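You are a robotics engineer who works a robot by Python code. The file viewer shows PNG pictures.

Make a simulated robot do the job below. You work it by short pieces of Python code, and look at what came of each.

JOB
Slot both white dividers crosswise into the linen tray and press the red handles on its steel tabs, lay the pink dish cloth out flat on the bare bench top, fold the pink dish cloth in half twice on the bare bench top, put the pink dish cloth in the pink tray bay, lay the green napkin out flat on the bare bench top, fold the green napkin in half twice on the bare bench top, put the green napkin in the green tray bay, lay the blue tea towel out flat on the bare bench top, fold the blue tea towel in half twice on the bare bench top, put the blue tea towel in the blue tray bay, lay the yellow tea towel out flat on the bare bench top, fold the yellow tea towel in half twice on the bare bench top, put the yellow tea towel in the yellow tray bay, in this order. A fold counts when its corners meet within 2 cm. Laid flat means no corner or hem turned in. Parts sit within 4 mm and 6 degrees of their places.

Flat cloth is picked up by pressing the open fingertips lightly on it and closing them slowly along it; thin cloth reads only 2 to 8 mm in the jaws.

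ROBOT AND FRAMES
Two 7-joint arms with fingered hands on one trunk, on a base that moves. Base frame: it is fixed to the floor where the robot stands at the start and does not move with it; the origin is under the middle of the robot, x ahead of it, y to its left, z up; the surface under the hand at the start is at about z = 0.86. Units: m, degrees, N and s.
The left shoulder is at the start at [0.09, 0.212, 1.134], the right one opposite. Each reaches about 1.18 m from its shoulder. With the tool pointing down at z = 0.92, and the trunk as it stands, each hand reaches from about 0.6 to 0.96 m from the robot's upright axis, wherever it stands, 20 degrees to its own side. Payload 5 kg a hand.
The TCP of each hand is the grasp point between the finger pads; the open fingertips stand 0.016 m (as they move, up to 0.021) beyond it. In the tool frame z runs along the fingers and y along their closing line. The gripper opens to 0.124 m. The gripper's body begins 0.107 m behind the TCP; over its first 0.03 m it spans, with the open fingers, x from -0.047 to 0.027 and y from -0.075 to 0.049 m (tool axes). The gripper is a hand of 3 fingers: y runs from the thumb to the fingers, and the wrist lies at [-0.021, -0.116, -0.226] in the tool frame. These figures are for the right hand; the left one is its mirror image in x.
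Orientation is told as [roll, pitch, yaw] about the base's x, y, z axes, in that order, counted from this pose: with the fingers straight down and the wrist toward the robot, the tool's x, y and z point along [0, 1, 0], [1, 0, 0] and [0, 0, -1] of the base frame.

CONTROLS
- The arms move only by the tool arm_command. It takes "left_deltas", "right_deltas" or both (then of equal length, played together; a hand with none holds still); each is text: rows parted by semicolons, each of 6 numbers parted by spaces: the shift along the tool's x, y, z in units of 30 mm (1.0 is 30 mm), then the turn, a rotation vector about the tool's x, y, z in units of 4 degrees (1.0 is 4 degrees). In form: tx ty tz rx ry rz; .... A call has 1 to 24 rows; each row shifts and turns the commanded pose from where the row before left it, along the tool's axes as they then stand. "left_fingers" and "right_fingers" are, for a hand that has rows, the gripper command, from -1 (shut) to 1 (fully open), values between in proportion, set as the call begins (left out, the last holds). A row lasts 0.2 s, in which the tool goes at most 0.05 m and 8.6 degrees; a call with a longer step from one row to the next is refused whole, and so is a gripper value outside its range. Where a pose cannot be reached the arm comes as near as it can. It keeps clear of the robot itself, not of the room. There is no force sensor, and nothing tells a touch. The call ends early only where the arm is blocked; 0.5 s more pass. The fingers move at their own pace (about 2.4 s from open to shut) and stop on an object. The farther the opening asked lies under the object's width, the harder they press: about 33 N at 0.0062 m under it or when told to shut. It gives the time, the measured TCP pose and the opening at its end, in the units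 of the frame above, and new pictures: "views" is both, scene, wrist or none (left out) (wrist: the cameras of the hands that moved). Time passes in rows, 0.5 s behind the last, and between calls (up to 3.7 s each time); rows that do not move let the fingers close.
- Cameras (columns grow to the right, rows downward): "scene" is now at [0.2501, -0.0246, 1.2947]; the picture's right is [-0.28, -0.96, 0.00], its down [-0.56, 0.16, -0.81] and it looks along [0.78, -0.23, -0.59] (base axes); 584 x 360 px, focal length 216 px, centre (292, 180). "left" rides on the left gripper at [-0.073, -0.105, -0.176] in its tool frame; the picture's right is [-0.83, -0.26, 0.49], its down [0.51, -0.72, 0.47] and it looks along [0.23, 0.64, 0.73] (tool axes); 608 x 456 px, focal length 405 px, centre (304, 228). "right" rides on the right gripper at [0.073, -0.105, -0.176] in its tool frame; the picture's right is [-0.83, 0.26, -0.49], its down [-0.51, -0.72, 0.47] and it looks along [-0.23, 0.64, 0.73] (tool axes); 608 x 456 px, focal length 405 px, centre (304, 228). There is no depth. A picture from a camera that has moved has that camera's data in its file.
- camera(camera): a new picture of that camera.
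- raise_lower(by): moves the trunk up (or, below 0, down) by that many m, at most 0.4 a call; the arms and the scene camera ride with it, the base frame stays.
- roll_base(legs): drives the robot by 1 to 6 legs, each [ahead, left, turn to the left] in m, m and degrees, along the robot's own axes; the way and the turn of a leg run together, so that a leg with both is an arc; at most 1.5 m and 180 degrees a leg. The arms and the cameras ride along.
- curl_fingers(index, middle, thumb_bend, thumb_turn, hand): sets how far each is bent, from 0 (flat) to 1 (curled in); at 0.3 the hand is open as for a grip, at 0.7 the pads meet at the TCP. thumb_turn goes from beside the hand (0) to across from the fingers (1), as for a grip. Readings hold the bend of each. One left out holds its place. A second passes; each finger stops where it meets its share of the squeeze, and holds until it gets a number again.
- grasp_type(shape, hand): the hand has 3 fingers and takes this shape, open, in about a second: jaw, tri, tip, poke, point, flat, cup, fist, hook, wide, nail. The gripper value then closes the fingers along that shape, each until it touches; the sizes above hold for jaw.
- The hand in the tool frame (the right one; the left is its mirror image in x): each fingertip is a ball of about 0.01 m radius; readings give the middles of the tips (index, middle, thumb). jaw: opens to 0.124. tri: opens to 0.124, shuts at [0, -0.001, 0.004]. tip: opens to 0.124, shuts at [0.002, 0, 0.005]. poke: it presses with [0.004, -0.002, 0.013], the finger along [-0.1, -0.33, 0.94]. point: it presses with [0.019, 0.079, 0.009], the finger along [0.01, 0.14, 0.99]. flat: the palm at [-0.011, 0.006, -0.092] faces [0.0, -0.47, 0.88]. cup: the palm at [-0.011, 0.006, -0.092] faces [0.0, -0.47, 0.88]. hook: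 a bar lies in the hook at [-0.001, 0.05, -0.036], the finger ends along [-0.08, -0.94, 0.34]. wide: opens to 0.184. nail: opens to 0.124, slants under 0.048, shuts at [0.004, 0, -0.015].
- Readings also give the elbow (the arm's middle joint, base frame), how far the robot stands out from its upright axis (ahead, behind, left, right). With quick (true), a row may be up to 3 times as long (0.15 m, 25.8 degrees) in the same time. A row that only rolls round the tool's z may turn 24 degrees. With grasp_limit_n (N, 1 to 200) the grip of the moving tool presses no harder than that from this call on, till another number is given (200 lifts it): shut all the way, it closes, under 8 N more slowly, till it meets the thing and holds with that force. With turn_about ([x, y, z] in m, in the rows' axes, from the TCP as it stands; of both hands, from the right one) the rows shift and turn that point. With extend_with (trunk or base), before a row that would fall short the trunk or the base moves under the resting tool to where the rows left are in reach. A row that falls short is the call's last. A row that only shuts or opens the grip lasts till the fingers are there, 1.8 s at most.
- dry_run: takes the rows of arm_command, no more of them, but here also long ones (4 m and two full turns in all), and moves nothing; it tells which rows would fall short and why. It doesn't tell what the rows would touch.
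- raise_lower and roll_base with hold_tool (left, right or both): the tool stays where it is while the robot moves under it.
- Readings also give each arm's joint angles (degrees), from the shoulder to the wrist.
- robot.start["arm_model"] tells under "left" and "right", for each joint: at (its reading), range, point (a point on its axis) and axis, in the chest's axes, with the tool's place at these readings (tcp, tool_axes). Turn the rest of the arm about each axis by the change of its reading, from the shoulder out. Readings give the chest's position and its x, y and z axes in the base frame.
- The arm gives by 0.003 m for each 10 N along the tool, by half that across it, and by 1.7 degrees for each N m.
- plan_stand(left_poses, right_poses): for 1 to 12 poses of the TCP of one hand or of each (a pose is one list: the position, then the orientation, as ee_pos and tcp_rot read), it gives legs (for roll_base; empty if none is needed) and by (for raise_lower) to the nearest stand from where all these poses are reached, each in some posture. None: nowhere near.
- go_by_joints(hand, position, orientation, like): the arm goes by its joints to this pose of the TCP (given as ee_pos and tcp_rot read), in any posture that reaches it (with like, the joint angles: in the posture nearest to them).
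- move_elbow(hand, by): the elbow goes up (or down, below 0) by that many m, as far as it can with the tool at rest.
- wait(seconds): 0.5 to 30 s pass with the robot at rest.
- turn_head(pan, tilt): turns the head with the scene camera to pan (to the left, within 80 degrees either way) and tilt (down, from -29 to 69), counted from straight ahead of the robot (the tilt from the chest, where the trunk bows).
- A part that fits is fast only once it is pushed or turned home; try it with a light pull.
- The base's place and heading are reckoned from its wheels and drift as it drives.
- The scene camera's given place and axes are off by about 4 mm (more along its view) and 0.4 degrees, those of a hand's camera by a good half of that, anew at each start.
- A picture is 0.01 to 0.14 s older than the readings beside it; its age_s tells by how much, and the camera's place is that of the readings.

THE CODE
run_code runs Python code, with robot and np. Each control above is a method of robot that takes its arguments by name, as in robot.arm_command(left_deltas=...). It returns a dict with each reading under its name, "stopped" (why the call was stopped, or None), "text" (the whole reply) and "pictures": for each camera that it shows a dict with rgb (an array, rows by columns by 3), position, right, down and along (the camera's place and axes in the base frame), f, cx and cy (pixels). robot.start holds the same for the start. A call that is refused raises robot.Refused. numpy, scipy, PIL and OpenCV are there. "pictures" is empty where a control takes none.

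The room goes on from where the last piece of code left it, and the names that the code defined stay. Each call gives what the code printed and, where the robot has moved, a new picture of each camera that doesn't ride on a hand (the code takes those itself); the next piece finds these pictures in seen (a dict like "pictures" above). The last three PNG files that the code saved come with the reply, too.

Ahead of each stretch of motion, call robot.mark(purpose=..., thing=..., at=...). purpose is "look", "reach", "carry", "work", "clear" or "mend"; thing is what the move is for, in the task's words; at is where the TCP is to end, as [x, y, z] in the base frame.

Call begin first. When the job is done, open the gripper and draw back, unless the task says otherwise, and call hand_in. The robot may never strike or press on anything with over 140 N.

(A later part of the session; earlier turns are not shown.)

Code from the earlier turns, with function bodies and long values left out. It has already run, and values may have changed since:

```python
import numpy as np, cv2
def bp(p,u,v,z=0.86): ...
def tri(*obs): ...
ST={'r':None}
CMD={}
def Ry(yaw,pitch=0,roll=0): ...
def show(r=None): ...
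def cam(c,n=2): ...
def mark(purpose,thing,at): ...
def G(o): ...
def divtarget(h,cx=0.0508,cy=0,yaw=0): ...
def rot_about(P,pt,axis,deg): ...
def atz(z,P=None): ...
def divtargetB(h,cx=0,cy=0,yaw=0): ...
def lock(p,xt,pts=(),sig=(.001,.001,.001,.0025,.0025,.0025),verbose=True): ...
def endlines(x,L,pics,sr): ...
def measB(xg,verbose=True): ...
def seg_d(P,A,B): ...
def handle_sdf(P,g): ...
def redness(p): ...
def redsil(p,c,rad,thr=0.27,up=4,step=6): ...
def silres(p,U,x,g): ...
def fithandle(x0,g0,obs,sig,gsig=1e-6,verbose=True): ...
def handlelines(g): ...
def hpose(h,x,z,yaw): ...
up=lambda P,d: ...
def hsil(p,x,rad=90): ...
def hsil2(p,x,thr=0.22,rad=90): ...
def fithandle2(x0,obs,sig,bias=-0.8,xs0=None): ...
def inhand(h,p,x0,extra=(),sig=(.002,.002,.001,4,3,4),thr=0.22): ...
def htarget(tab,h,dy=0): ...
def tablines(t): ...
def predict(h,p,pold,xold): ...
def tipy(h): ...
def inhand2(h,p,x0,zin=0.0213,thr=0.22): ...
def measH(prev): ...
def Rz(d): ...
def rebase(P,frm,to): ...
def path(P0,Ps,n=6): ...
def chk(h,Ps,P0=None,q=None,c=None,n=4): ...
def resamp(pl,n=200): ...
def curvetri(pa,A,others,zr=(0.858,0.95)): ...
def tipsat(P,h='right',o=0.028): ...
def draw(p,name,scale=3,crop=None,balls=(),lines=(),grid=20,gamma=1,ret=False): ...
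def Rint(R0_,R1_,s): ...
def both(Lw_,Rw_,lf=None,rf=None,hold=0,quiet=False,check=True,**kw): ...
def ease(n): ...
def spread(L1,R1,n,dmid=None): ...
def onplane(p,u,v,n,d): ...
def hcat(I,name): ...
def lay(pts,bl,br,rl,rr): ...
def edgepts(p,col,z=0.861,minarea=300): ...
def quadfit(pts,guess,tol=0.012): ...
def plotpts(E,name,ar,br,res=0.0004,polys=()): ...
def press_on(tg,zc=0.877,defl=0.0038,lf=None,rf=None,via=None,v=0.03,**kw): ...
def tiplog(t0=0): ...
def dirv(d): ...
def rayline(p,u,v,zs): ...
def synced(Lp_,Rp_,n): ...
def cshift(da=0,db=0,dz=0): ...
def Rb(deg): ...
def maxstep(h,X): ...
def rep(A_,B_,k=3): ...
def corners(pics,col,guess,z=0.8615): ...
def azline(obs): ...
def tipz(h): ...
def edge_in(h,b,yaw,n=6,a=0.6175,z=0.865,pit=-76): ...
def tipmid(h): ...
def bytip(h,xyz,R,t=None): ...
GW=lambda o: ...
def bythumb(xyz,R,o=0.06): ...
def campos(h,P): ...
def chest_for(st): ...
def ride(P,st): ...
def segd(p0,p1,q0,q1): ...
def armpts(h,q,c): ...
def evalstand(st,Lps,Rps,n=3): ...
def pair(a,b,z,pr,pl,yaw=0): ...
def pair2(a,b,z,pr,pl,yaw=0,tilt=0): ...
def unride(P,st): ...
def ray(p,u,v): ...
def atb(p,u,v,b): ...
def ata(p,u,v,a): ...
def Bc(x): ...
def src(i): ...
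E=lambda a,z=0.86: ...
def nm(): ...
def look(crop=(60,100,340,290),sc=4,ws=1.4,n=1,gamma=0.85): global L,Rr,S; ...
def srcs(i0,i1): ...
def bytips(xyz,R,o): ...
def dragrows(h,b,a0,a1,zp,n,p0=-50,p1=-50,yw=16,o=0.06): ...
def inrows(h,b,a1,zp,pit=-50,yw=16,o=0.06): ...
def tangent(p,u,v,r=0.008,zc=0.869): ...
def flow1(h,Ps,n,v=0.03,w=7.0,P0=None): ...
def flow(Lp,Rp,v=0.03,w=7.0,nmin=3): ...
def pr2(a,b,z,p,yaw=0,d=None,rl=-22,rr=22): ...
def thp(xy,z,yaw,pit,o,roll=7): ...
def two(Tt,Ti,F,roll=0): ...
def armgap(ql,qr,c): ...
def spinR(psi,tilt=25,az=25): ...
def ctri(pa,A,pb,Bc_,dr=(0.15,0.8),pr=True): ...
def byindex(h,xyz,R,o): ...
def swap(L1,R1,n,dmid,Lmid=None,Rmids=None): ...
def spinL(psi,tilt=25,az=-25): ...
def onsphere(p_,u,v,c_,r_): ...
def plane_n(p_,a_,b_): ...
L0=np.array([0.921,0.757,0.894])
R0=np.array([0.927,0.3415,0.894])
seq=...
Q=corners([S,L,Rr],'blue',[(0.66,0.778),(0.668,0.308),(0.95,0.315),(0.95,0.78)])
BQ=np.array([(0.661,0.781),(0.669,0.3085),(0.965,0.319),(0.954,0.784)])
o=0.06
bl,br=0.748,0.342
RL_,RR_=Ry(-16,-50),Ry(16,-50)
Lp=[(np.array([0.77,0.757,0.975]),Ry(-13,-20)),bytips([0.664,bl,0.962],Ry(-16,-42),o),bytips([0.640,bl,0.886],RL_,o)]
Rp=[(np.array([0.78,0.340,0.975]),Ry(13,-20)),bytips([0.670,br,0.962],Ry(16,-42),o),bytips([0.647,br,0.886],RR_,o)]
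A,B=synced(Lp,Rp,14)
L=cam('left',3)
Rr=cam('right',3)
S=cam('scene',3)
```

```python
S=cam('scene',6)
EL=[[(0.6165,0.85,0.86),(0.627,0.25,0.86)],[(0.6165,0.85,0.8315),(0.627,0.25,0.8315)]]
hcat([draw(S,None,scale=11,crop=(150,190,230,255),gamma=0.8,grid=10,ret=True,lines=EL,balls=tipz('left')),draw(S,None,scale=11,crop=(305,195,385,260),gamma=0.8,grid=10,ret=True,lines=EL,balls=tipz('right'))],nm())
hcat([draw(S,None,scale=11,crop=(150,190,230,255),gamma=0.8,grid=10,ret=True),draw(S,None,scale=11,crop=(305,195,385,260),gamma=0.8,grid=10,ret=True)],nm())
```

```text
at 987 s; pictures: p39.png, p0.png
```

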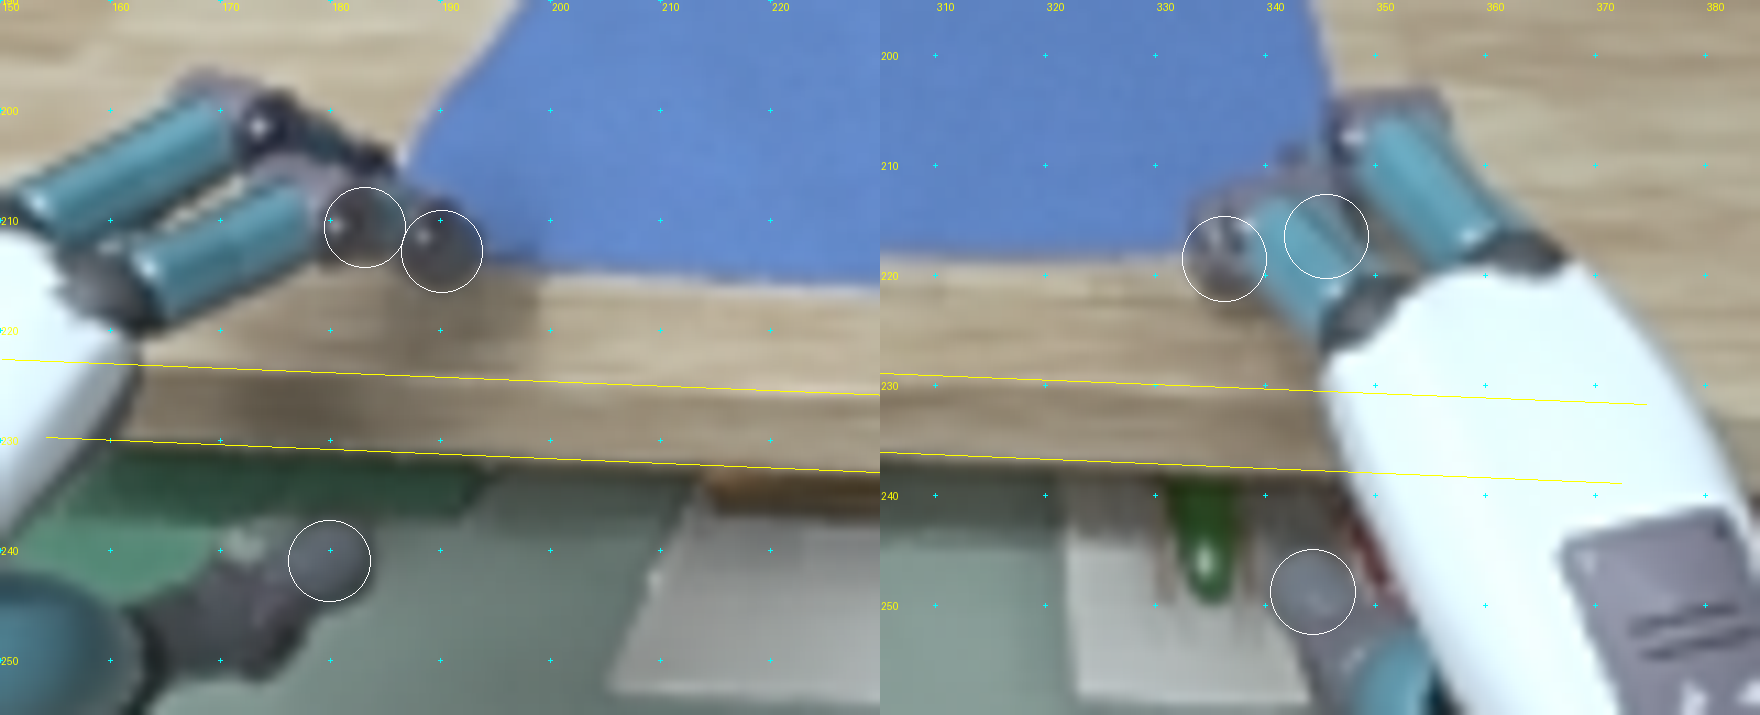

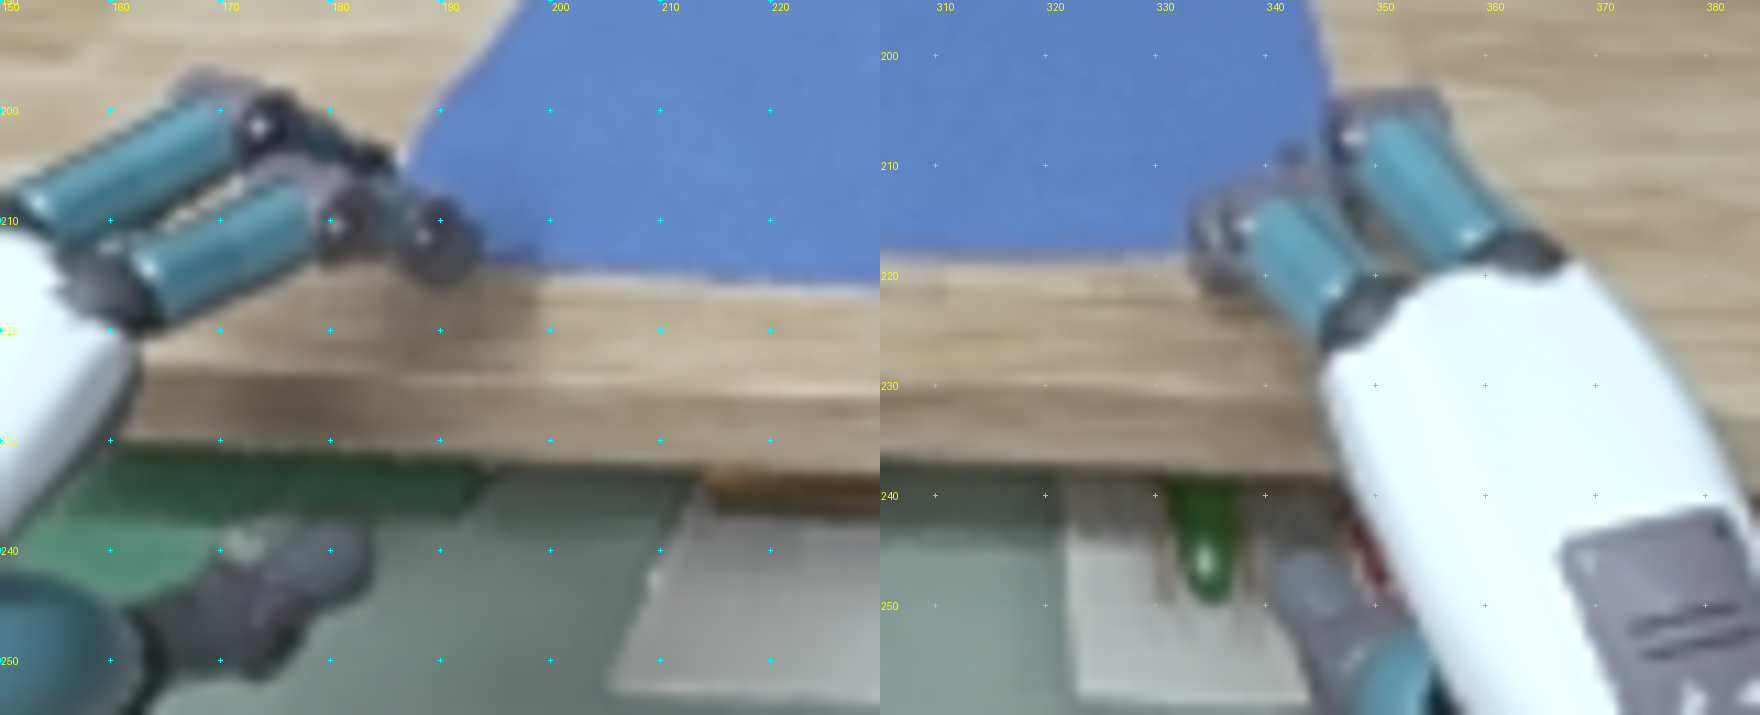

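```python
import inspect
show()
look(crop=(100,100,460,320),sc=3.5,n=2)
print(BQ)
```

```text
t 987.1 stopped: None base [-0.0145  0.4204 -0.1   ] chest z 1.1438
  left [0.6122 0.7568 0.8574] [  0.3 -50.  -16.4] open 0.0598 elb [0.09 1.11 1.12] q [ 115   92 -116  133  -58  -37  130] err [-0.1  0.9 -1.2]
  right [0.6185 0.3323 0.8577] [  0.3 -49.9  15.9] open 0.0599 elb [ 0.32 -0.19  1.  ] q [ 96  59 -99 140 -34 -69  99] err [-0.8 -1.8 -0.9]
[[0.661  0.781 ]
 [0.669  0.3085]
 [0.965  0.319 ]
 [0.954  0.784 ]]
at 987 s; pictures: p1.png, p2.png
```

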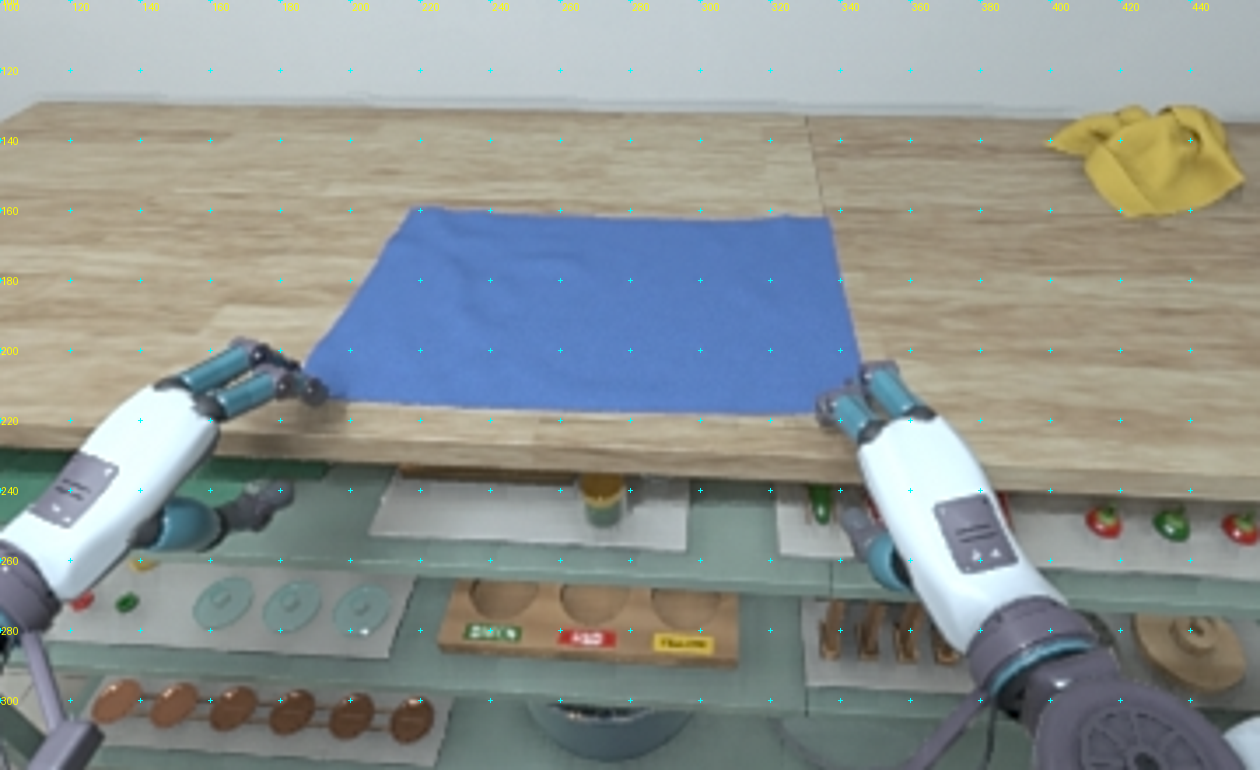

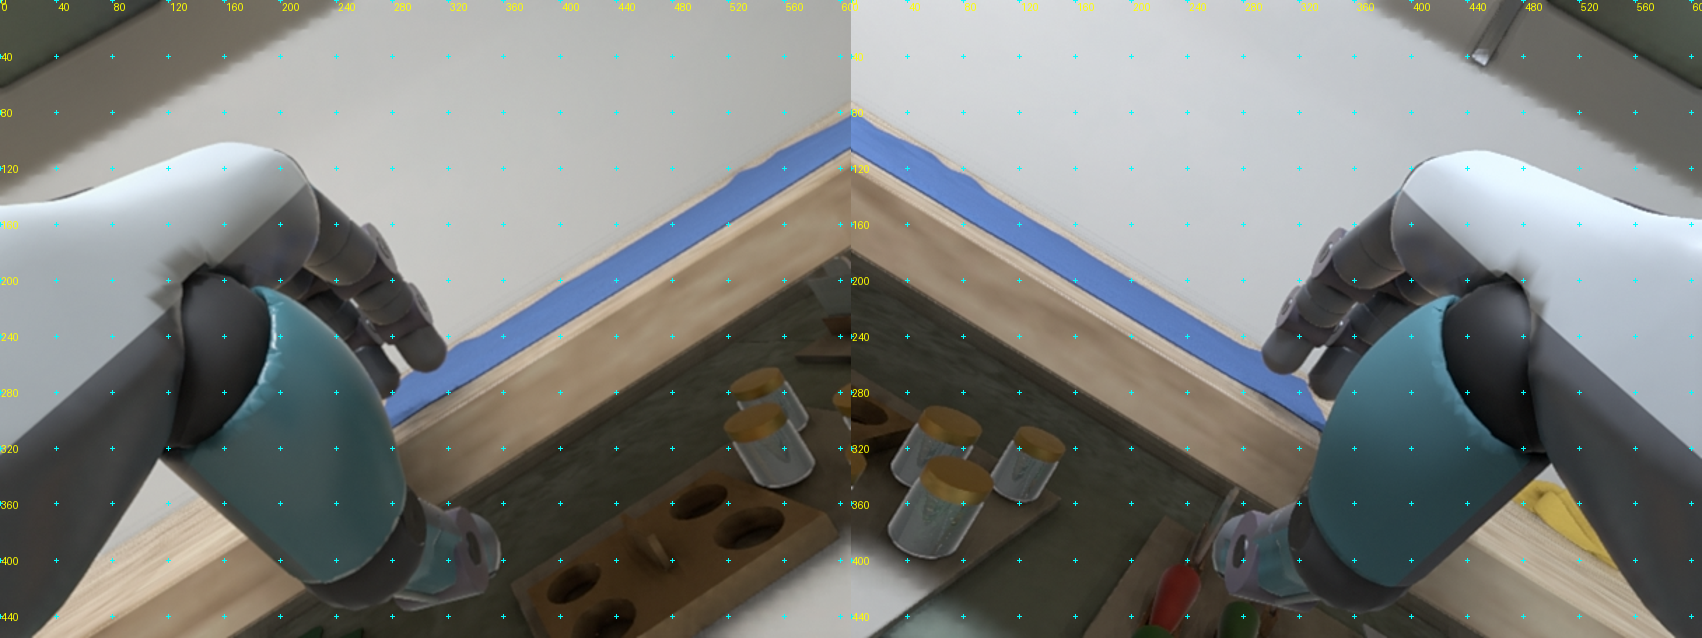

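```python
def inrows2(h,b,a0,a1,zp,pit=-50,yw=16,o=0.06):
    s_=-1 if h=='left' else 1
    return [bytips([a0+(a1-a0)*f,b,z],Ry(s_*yw,pit),o) for f,z in [(0.2,0.881),(0.5,0.879),(0.85,0.878),(1,0.875),(1,zp+0.001),(1,zp)]]
A=inrows2('left',bl,0.640,0.694,0.8675)+dragrows('left',bl,0.694,0.629,0.8672,9,-50,-55)
B=inrows2('right',br,0.647,0.702,0.8675)+dragrows('right',br,0.702,0.637,0.8672,9,-50,-55)
rep(A,B)
mark('work','blue tea towel',B[-1][0])
r=both(A,B)
for h in ('left','right'): print(h,np.round(tipz(h),4).tolist())
look(crop=(140,140,400,280),sc=4.5,n=2)
Q=corners([S],'blue',[(0.596,0.781),(0.604,0.3085),(0.90,0.319),(0.889,0.784)])
```

```text
left step (np.float64(0.019), np.float64(0.7)) [[115, 91, -116, 132, -57, -38, 129], [116, 86, -116, 127, -55, -37, 130], [115, 86, -116, 127, -57, -39, 132], [113, 87, -117, 129, -62, -41, 134], [112, 89, -119, 131, -67, -44, 136], [111, 90, -119, 132, -69, -46, 137]] e 0.0002
right step (np.float64(0.019), np.float64(0.7)) [[97, 59, -99, 139, -34, -68, 99], [98, 57, -97, 133, -32, -64, 101], [97, 57, -98, 133, -34, -64, 101], [95, 58, -99, 135, -39, -66, 102], [93, 58, -100, 137, -44, -69, 102], [92, 58, -100, 138, -46, -70, 103]] e 0.0002
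t 990.5 stopped: None base [-0.0146  0.4203 -0.1   ] chest z 1.1452
  left [0.6049 0.7568 0.8406] [  0.3 -55.2 -16.2] open 0.0591 elb [0.1  1.11 1.11] q [ 109   90 -117  131  -69  -46  137] err [1.3 1.5 3.2]
  right [0.6113 0.3332 0.8415] [  0.2 -55.4  15.7] open 0.059 elb [ 0.31 -0.18  0.98] q [  92   59 -100  138  -46  -70  103] err [-0.4 -1.6  4.1]
left [[0.6279, 0.7407, 0.8698], [0.6343, 0.7636, 0.87], [0.5859, 0.763, 0.805]]
right [[0.6341, 0.349, 0.8703], [0.6413, 0.3251, 0.8711], [0.5924, 0.3277, 0.8053]]
[[0.5961, 0.778], [0.604, 0.3084], [0.8994, 0.3126], [0.8881, 0.7856]] [np.int64(0), np.int64(41), np.int64(124), np.int64(41)] sides [0.47  0.295 0.473 0.292]
at 991 s; pictures: scene, p3.png, p4.png
```

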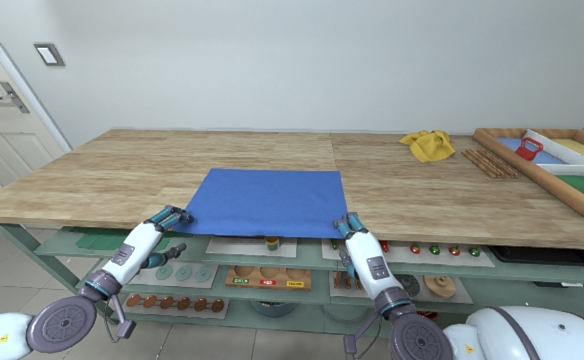

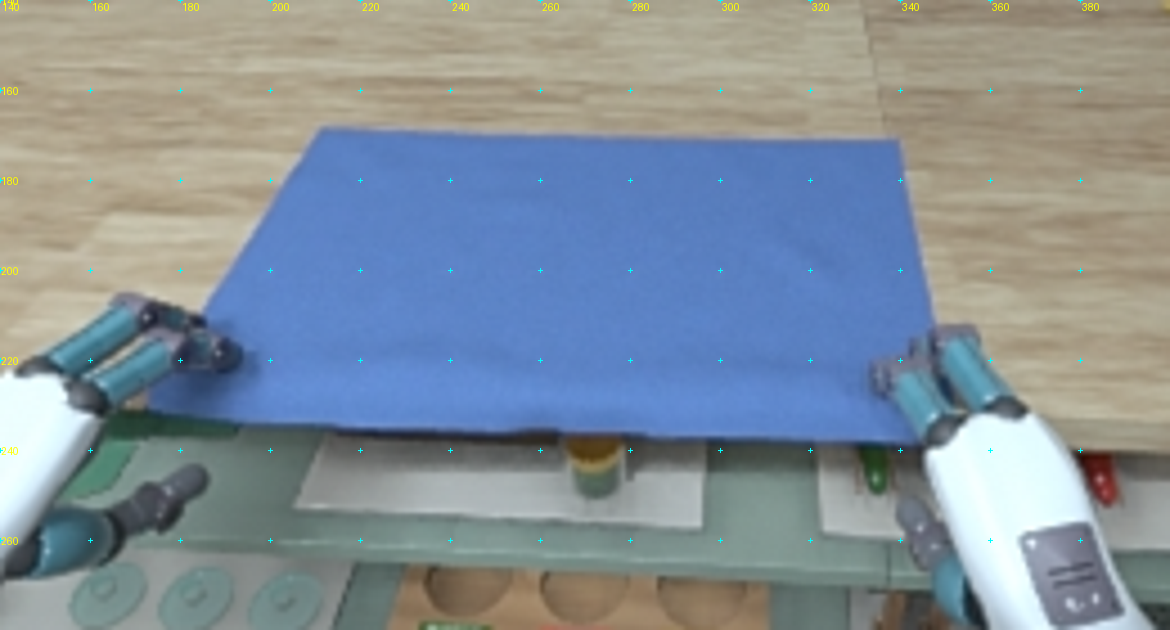

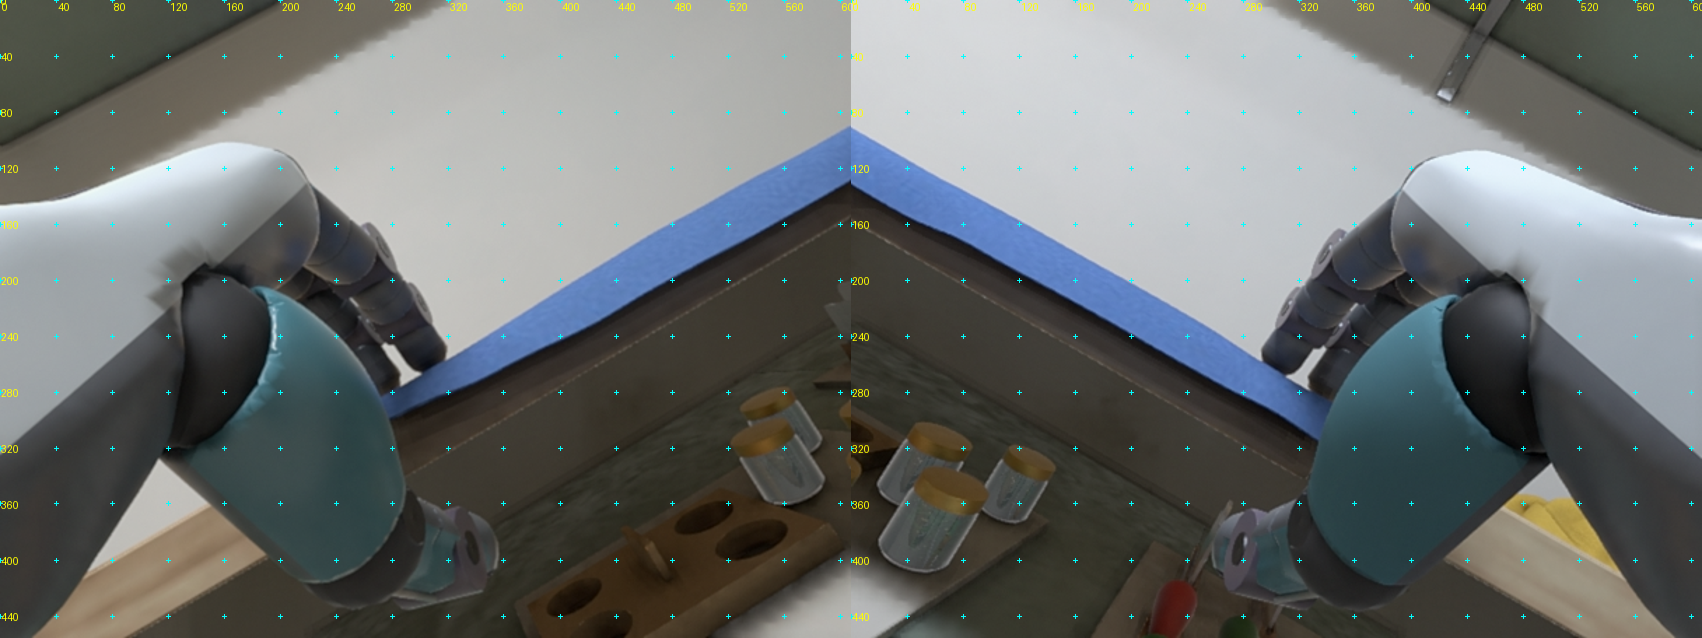

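```python
draw(L,nm(),scale=4,crop=(250,180,500,340),grid=20,gamma=0.8,lines=EL)
draw(Rr,nm(),scale=4,crop=(130,180,380,340),grid=20,gamma=0.8,lines=EL)
draw(S,nm(),scale=5,crop=(150,195,380,260),grid=10,gamma=0.8,lines=EL)
```

```text
at 991 s; pictures: p5.png, p6.png, p7.png
```

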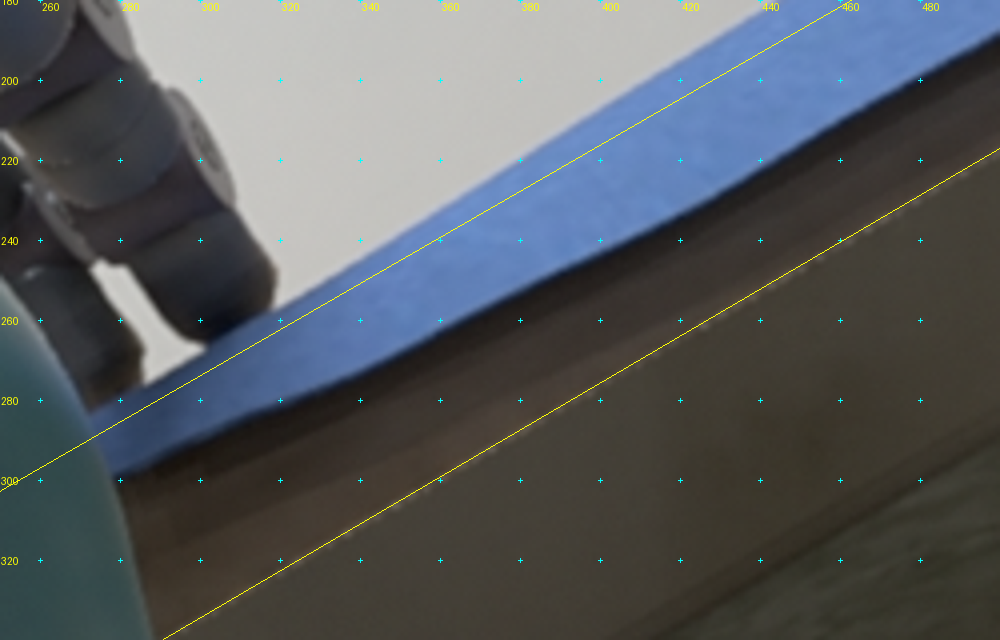

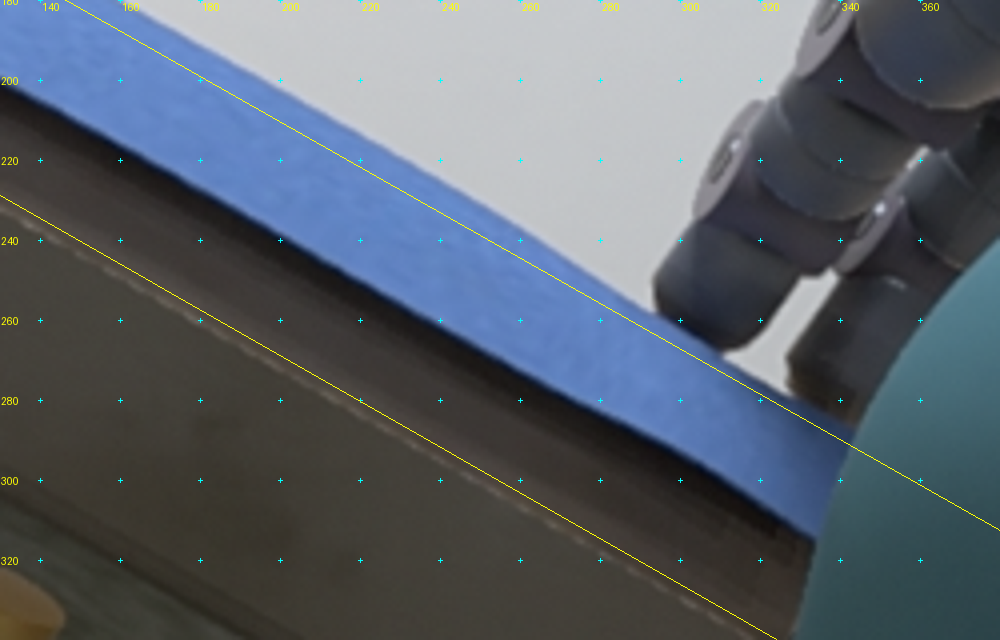

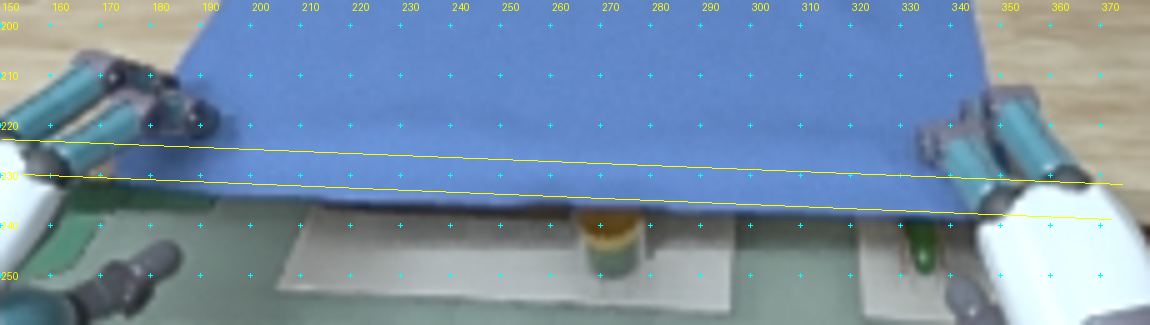

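```python
hemS=[(172,231.8),(185,233),(200,234.2),(215,235),(240,235.7),(270,236),(300,237.4),(330,238.2),(345,238.6),(356,239)]
ctri(L,[(280,298),(320,280.5),(360,262),(420,233.5),(480,198)],S,hemS)
ctri(Rr,[(333,314),(300,294.5),(260,273),(200,239.5),(140,206)],S,hemS)
print(np.round(bp(S,171,231.5,0.853),4))
```

```text
(280, 298) [0.594 0.762 0.854] 0.2
(320, 280.5) [0.596 0.74  0.852] 0.2
(360, 262) [0.596 0.718 0.85 ] 0.0
(420, 233.5) [0.599 0.684 0.847] 0.2
(480, 198) [0.599 0.648 0.847] 0.2
(333, 314) [0.611 0.321 0.847] 0.0
(300, 294.5) [0.609 0.341 0.847] 0.4
(260, 273) [0.61  0.365 0.847] 0.4
(200, 239.5) [0.609 0.401 0.846] 0.2
(140, 206) [0.607 0.437 0.846] 0.1
[0.5968 0.7833 0.853 ]
at 991 s; pictures: none, as the robot has not moved
```

```python
RL5,RR5=Ry(-16,-65),Ry(16,-65)
RLs,RRs=Ry(-16,-55),Ry(16,-55)
seqL=[(0.5865,0.809,0.1),(0.591,0.816,0.45),(0.597,0.822,0.8),(0.601,0.826,1),(0.602,0.827,1)]
seqR=[(0.5935,0.809,0.1),(0.599,0.816,0.45),(0.606,0.821,0.8),(0.610,0.824,1),(0.611,0.825,1)]
A=[bythumb([a,0.762,z],Rint(RLs,RL5,f),0.06) for a,z,f in seqL]
B=[bythumb([a,0.3295,z],Rint(RRs,RR5,f),0.06) for a,z,f in seqR]
print(np.round(tipsat(CMD['left'],'left',0.06),4).tolist())
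print([np.round(tipsat(P,'left',0.06)[1][[0,2]],3).tolist() for P in A]); rep(A,B)
mark('reach','blue tea towel',B[-1][0])
r=both(A,B)
for h in ('left','right'): print(h,np.round(tipz(h),4).tolist())
look(crop=(140,140,400,280),sc=4.5,n=1)
```

```text
[[0.6275, 0.7401, 0.8673], [0.6341, 0.7632, 0.8673], [0.5834, 0.7611, 0.8021]]
[[0.636, 0.875], [0.637, 0.885], [0.638, 0.893], [0.64, 0.899], [0.641, 0.9]]
left step (np.float64(0.009), np.float64(3.5)) [[109, 90, -117, 131, -70, -46, 138], [108, 88, -118, 129, -79, -55, 144], [108, 88, -118, 129, -79, -55, 144]] e 0.0001
right step (np.float64(0.009), np.float64(3.5)) [[92, 58, -100, 138, -47, -70, 103], [90, 58, -99, 135, -58, -71, 108], [90, 58, -99, 135, -58, -71, 108]] e 0.0
t 992.7 stopped: None base [-0.0145  0.4204 -0.1   ] chest z 1.1451
  left [0.615  0.7583 0.8659] [  0.6 -65.  -16.6] open 0.0587 elb [0.12 1.11 1.11] q [ 108   88 -117  129  -79  -54  144] err [-1.1  0.3  0.5]
  right [0.6247 0.3327 0.8664] [ -0.5 -65.1  16.4] open 0.0594 elb [ 0.31 -0.18  0.97] q [ 90  58 -99 135 -58 -71 107] err [-0.4 -0.8  3. ]
left [[0.6328, 0.7437, 0.8991], [0.6392, 0.7665, 0.8993], [0.6021, 0.7629, 0.8274]]
right [[0.6424, 0.3477, 0.901], [0.6494, 0.3234, 0.9001], [0.612, 0.3287, 0.8274]]
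at 993 s; pictures: scene, p8.png, p9.png
```

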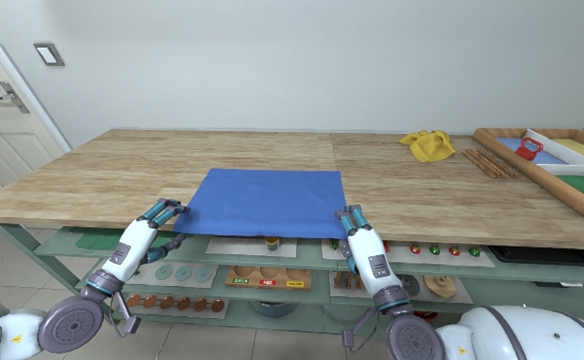

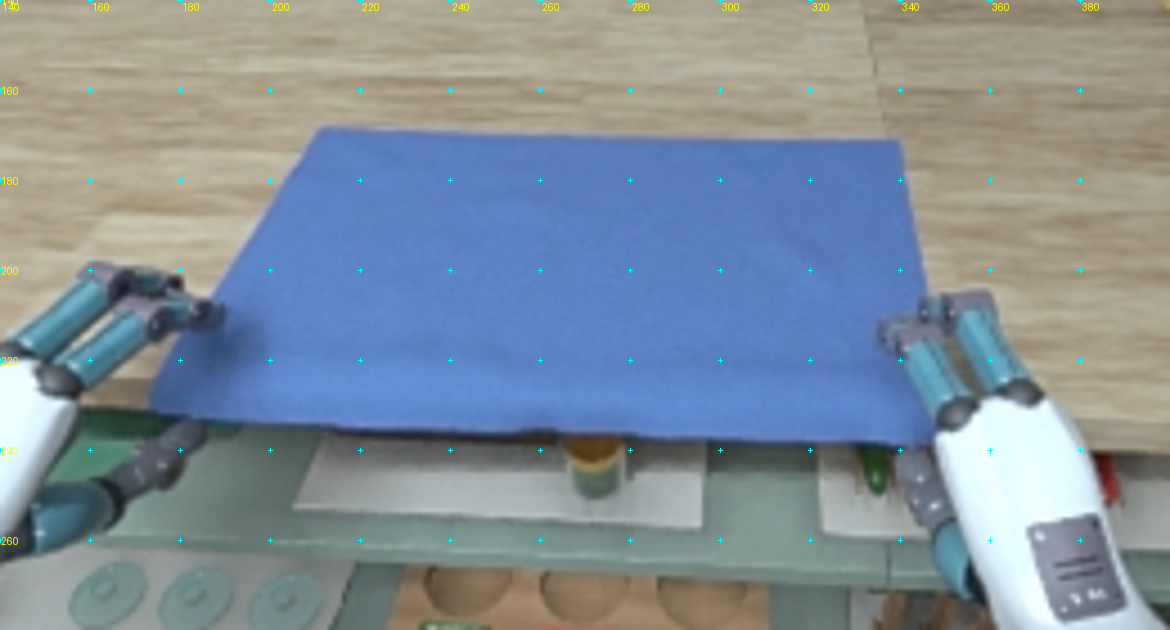

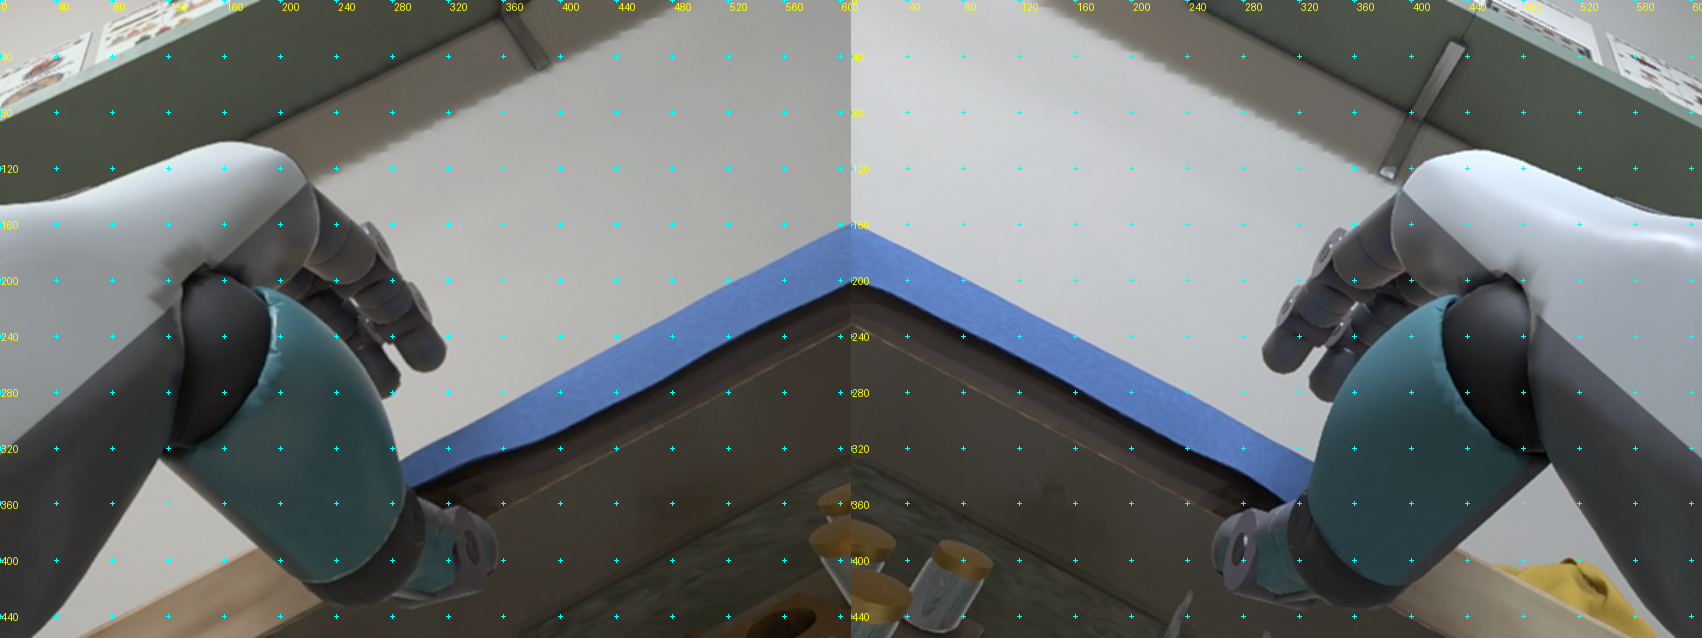

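```python
L0,R0=CMD['left'],CMD['right']
sq=[(-0.001,0),(-0.002,0),(-0.004,0),(-0.006,0),(-0.007,0.001),(-0.008,0.002),(-0.008,0.003),(-0.008,0.004),(-0.008,0.005)]
A=[(L0[0]+[da,0,dz],L0[1]) for da,dz in sq]
B=[(R0[0]+[da,0,dz],R0[1]) for da,dz in sq]
r=both(A,B,lf=-1,rf=-1,grasp_limit_n=12)
for h in ('left','right'): print(h,np.round(tipz(h),4).tolist(),ST['r'][h+'_bend'])
look(crop=(140,140,400,280),sc=4.5,n=2)
```

```text
t 995.0 stopped: None base [-0.0146  0.4203 -0.1   ] chest z 1.1446
  left [0.6076 0.7591 0.8699] [  0.7 -65.  -16.6] open 0.0062 elb [0.11 1.11 1.11] q [ 107   89 -117  130  -79  -54  144] err [-0.4  1.2 -0.5]
  right [0.6161 0.3332 0.8697] [ -0.5 -64.9  16.2] open 0.0001 elb [ 0.31 -0.18  0.97] q [  91   58 -100  137  -57  -72  107] err [-1.  -0.3  1.3]
left [[0.6156, 0.7491, 0.8798], [0.6178, 0.772, 0.875], [0.605, 0.7602, 0.853]] [0.68, 0.7, 0.67, 1.0]
right [[0.6191, 0.344, 0.8725], [0.6282, 0.32, 0.8713], [0.6145, 0.3326, 0.8536]] [0.69, 0.71, 0.7, 1.0]
at 996 s; pictures: scene, p10.png, p11.png
```

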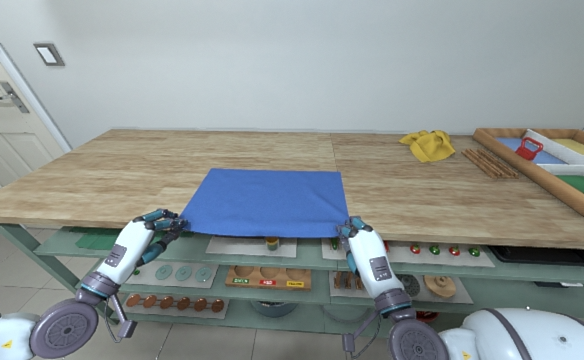

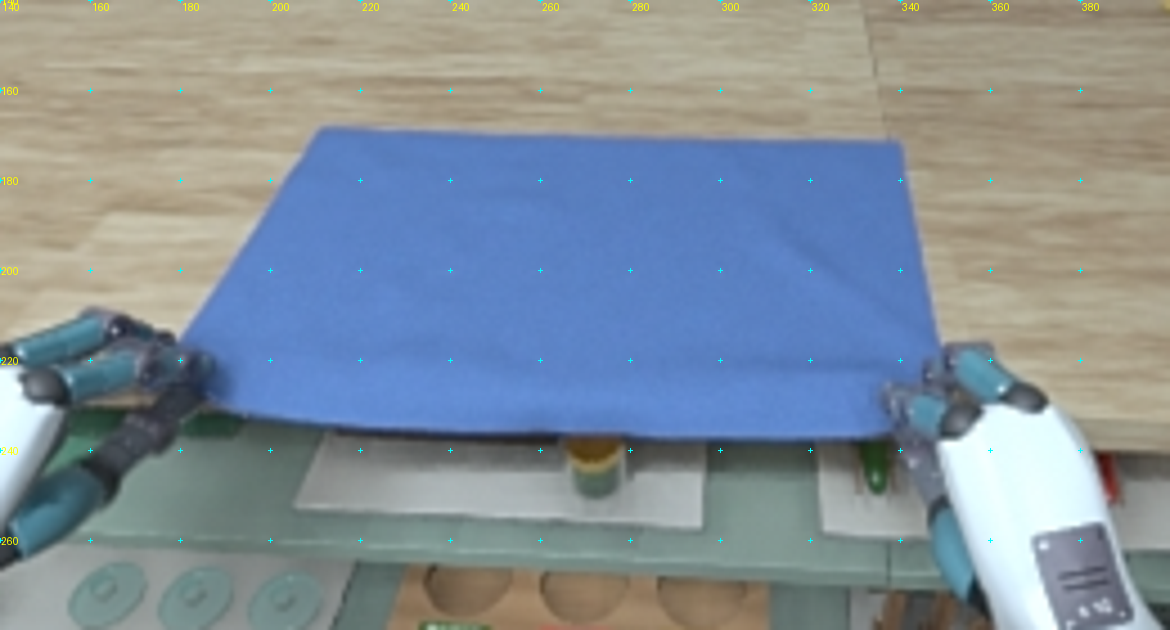

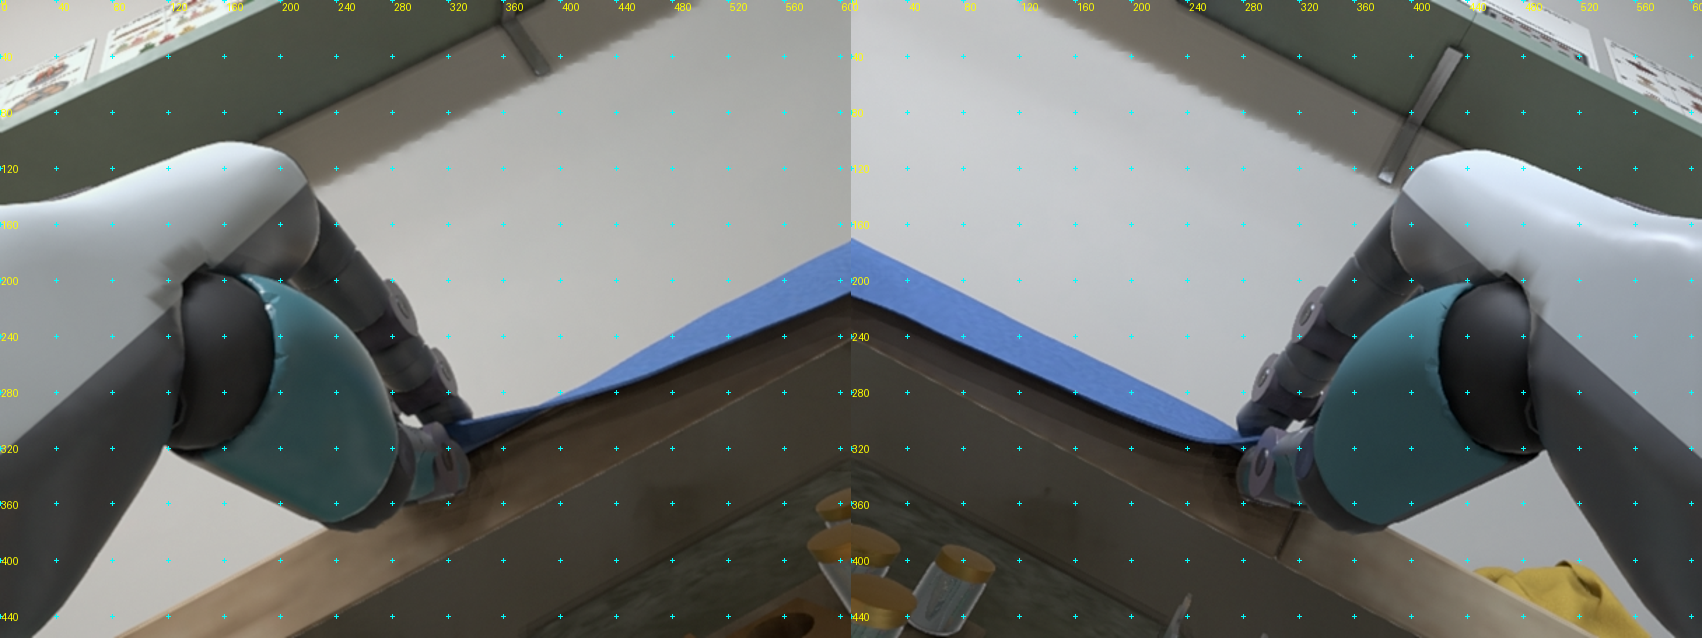

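```python
def tips3(h): return [list(x) for x in tipz(h)]
hcat([draw(L,None,scale=5,crop=(260,260,420,380),grid=20,gamma=0.6,balls=tips3('left'),ret=True),draw(Rr,None,scale=5,crop=(200,260,360,380),grid=20,gamma=0.6,balls=tips3('right'),ret=True)],nm())
Q=corners([S],'blue',[(0.596,0.781),(0.604,0.3085),(0.90,0.313),(0.889,0.785)])
S3=cam('scene',4)
hcat([draw(S3,None,scale=16,crop=(195,158,235,188),grid=5,ret=True),draw(S3,None,scale=16,crop=(320,158,360,188),grid=5,ret=True)],nm())
```

```text
[[0.5952, 0.7805], [0.5929, 0.3083], [0.8975, 0.3115], [0.8884, 0.7848]] [np.int64(8), np.int64(45), np.int64(123), np.int64(48)] sides [0.472 0.305 0.473 0.293]
at 996 s; pictures: p12.png, p13.png
```

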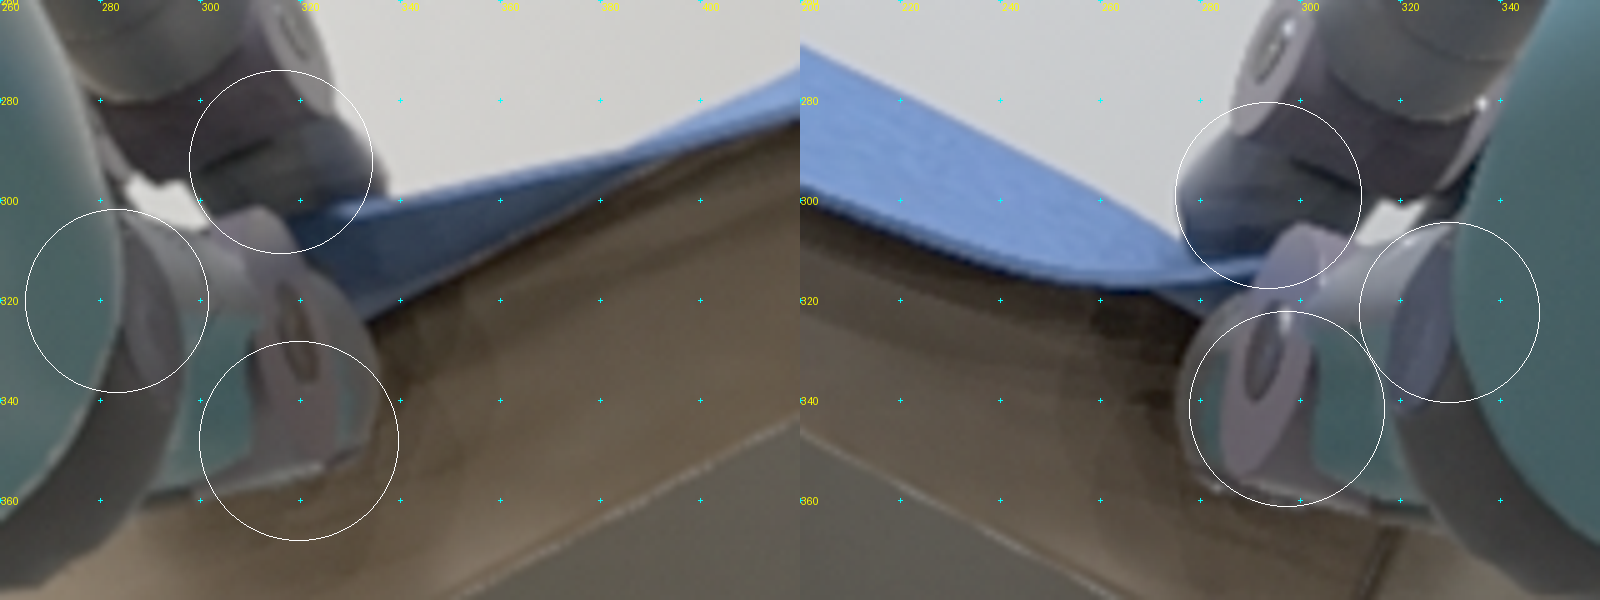

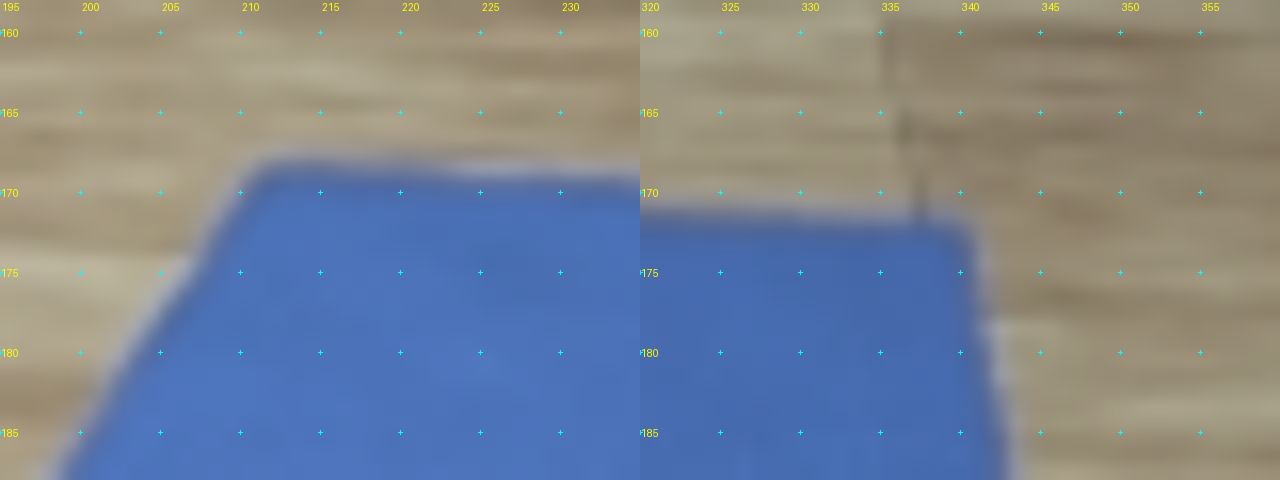

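```python
BF=Q.copy()
mark('work','blue tea towel',[0.864,0.336,0.902])
pts=[(0.613,0.897),(0.657,0.937),(0.737,0.967),(0.807,0.943),(0.853,0.903)]
pit=[-60,-42,-16,6,21]; fr=[0.1,0.3,0.6,0.85,1]
bL0,bR0=CMD['left'][0][1],CMD['right'][0][1]; print(bL0,bR0)
Lp=[(np.array([a,bL0+0.007*f,z]),Ry(-16+6*f,p,-9*f)) for (a,z),p,f in zip(pts,pit,fr)]
Rp=[(np.array([a+0.008+0.003*f,bR0+0.0015*f,z]),Ry(16-6*f,p,9*f)) for (a,z),p,f in zip(pts,pit,fr)]
A,B=synced(Lp,Rp,18); rep(A,B,6)
print([np.round(tipsat(P,'left',0.002)[2][[0,2]],3).tolist() for P in A[:7]])
r=both(A,B,lf=-1,rf=-1,grasp_limit_n=12)
for h in ('left','right'): print(h,np.round(tipz(h),4).tolist(),ST['r'][h+'_bend'])
look(crop=(160,120,380,240),sc=6,n=2)
```

```text
0.757973372258292 0.3335266277417081
left step (np.float64(0.022), np.float64(6.5)) [[108, 91, -116, 131, -76, -51, 143], [117, 89, -93, 130, 20, -27, 72], [129, 65, -91, 98, 84, -59, 27], [127, 50, -93, 74, 95, -72, 18]] e 0.0002
right step (np.float64(0.022), np.float64(6.5)) [[92, 59, -99, 138, -54, -71, 105], [116, 58, -92, 136, 10, -63, 87], [130, 43, -93, 101, 72, -63, 55], [127, 31, -93, 76, 90, -71, 39]] e 0.0
[[0.606, 0.868], [0.608, 0.88], [0.613, 0.892], [0.622, 0.905], [0.636, 0.917], [0.653, 0.929], [0.671, 0.94]]
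t 1000.7 stopped: None base [-0.0145  0.4203 -0.1   ] chest z 1.1429
  left [0.8533 0.766  0.9029] [ -9.1  21.1 -10.2] open 0.0 elb [0.42 0.97 1.16] q [128  50 -95  73  97 -72  18] err [ 0.3  1.  -0.1]
  right [0.8636 0.3346 0.9036] [ 9.2 21.3 10.1] open 0.0001 elb [ 0.5  -0.01  1.15] q [126  31 -92  76  89 -72  39] err [-0.4 -0.4  0.6]
left [[0.8562, 0.7553, 0.896], [0.8553, 0.7809, 0.896], [0.8434, 0.7665, 0.902]] [0.69, 0.71, 0.7, 1.0]
right [[0.8643, 0.3443, 0.8976], [0.8653, 0.3206, 0.8956], [0.8509, 0.3329, 0.9041]] [0.69, 0.71, 0.7, 1.0]
at 1001 s; pictures: scene, p14.png, p15.png
```

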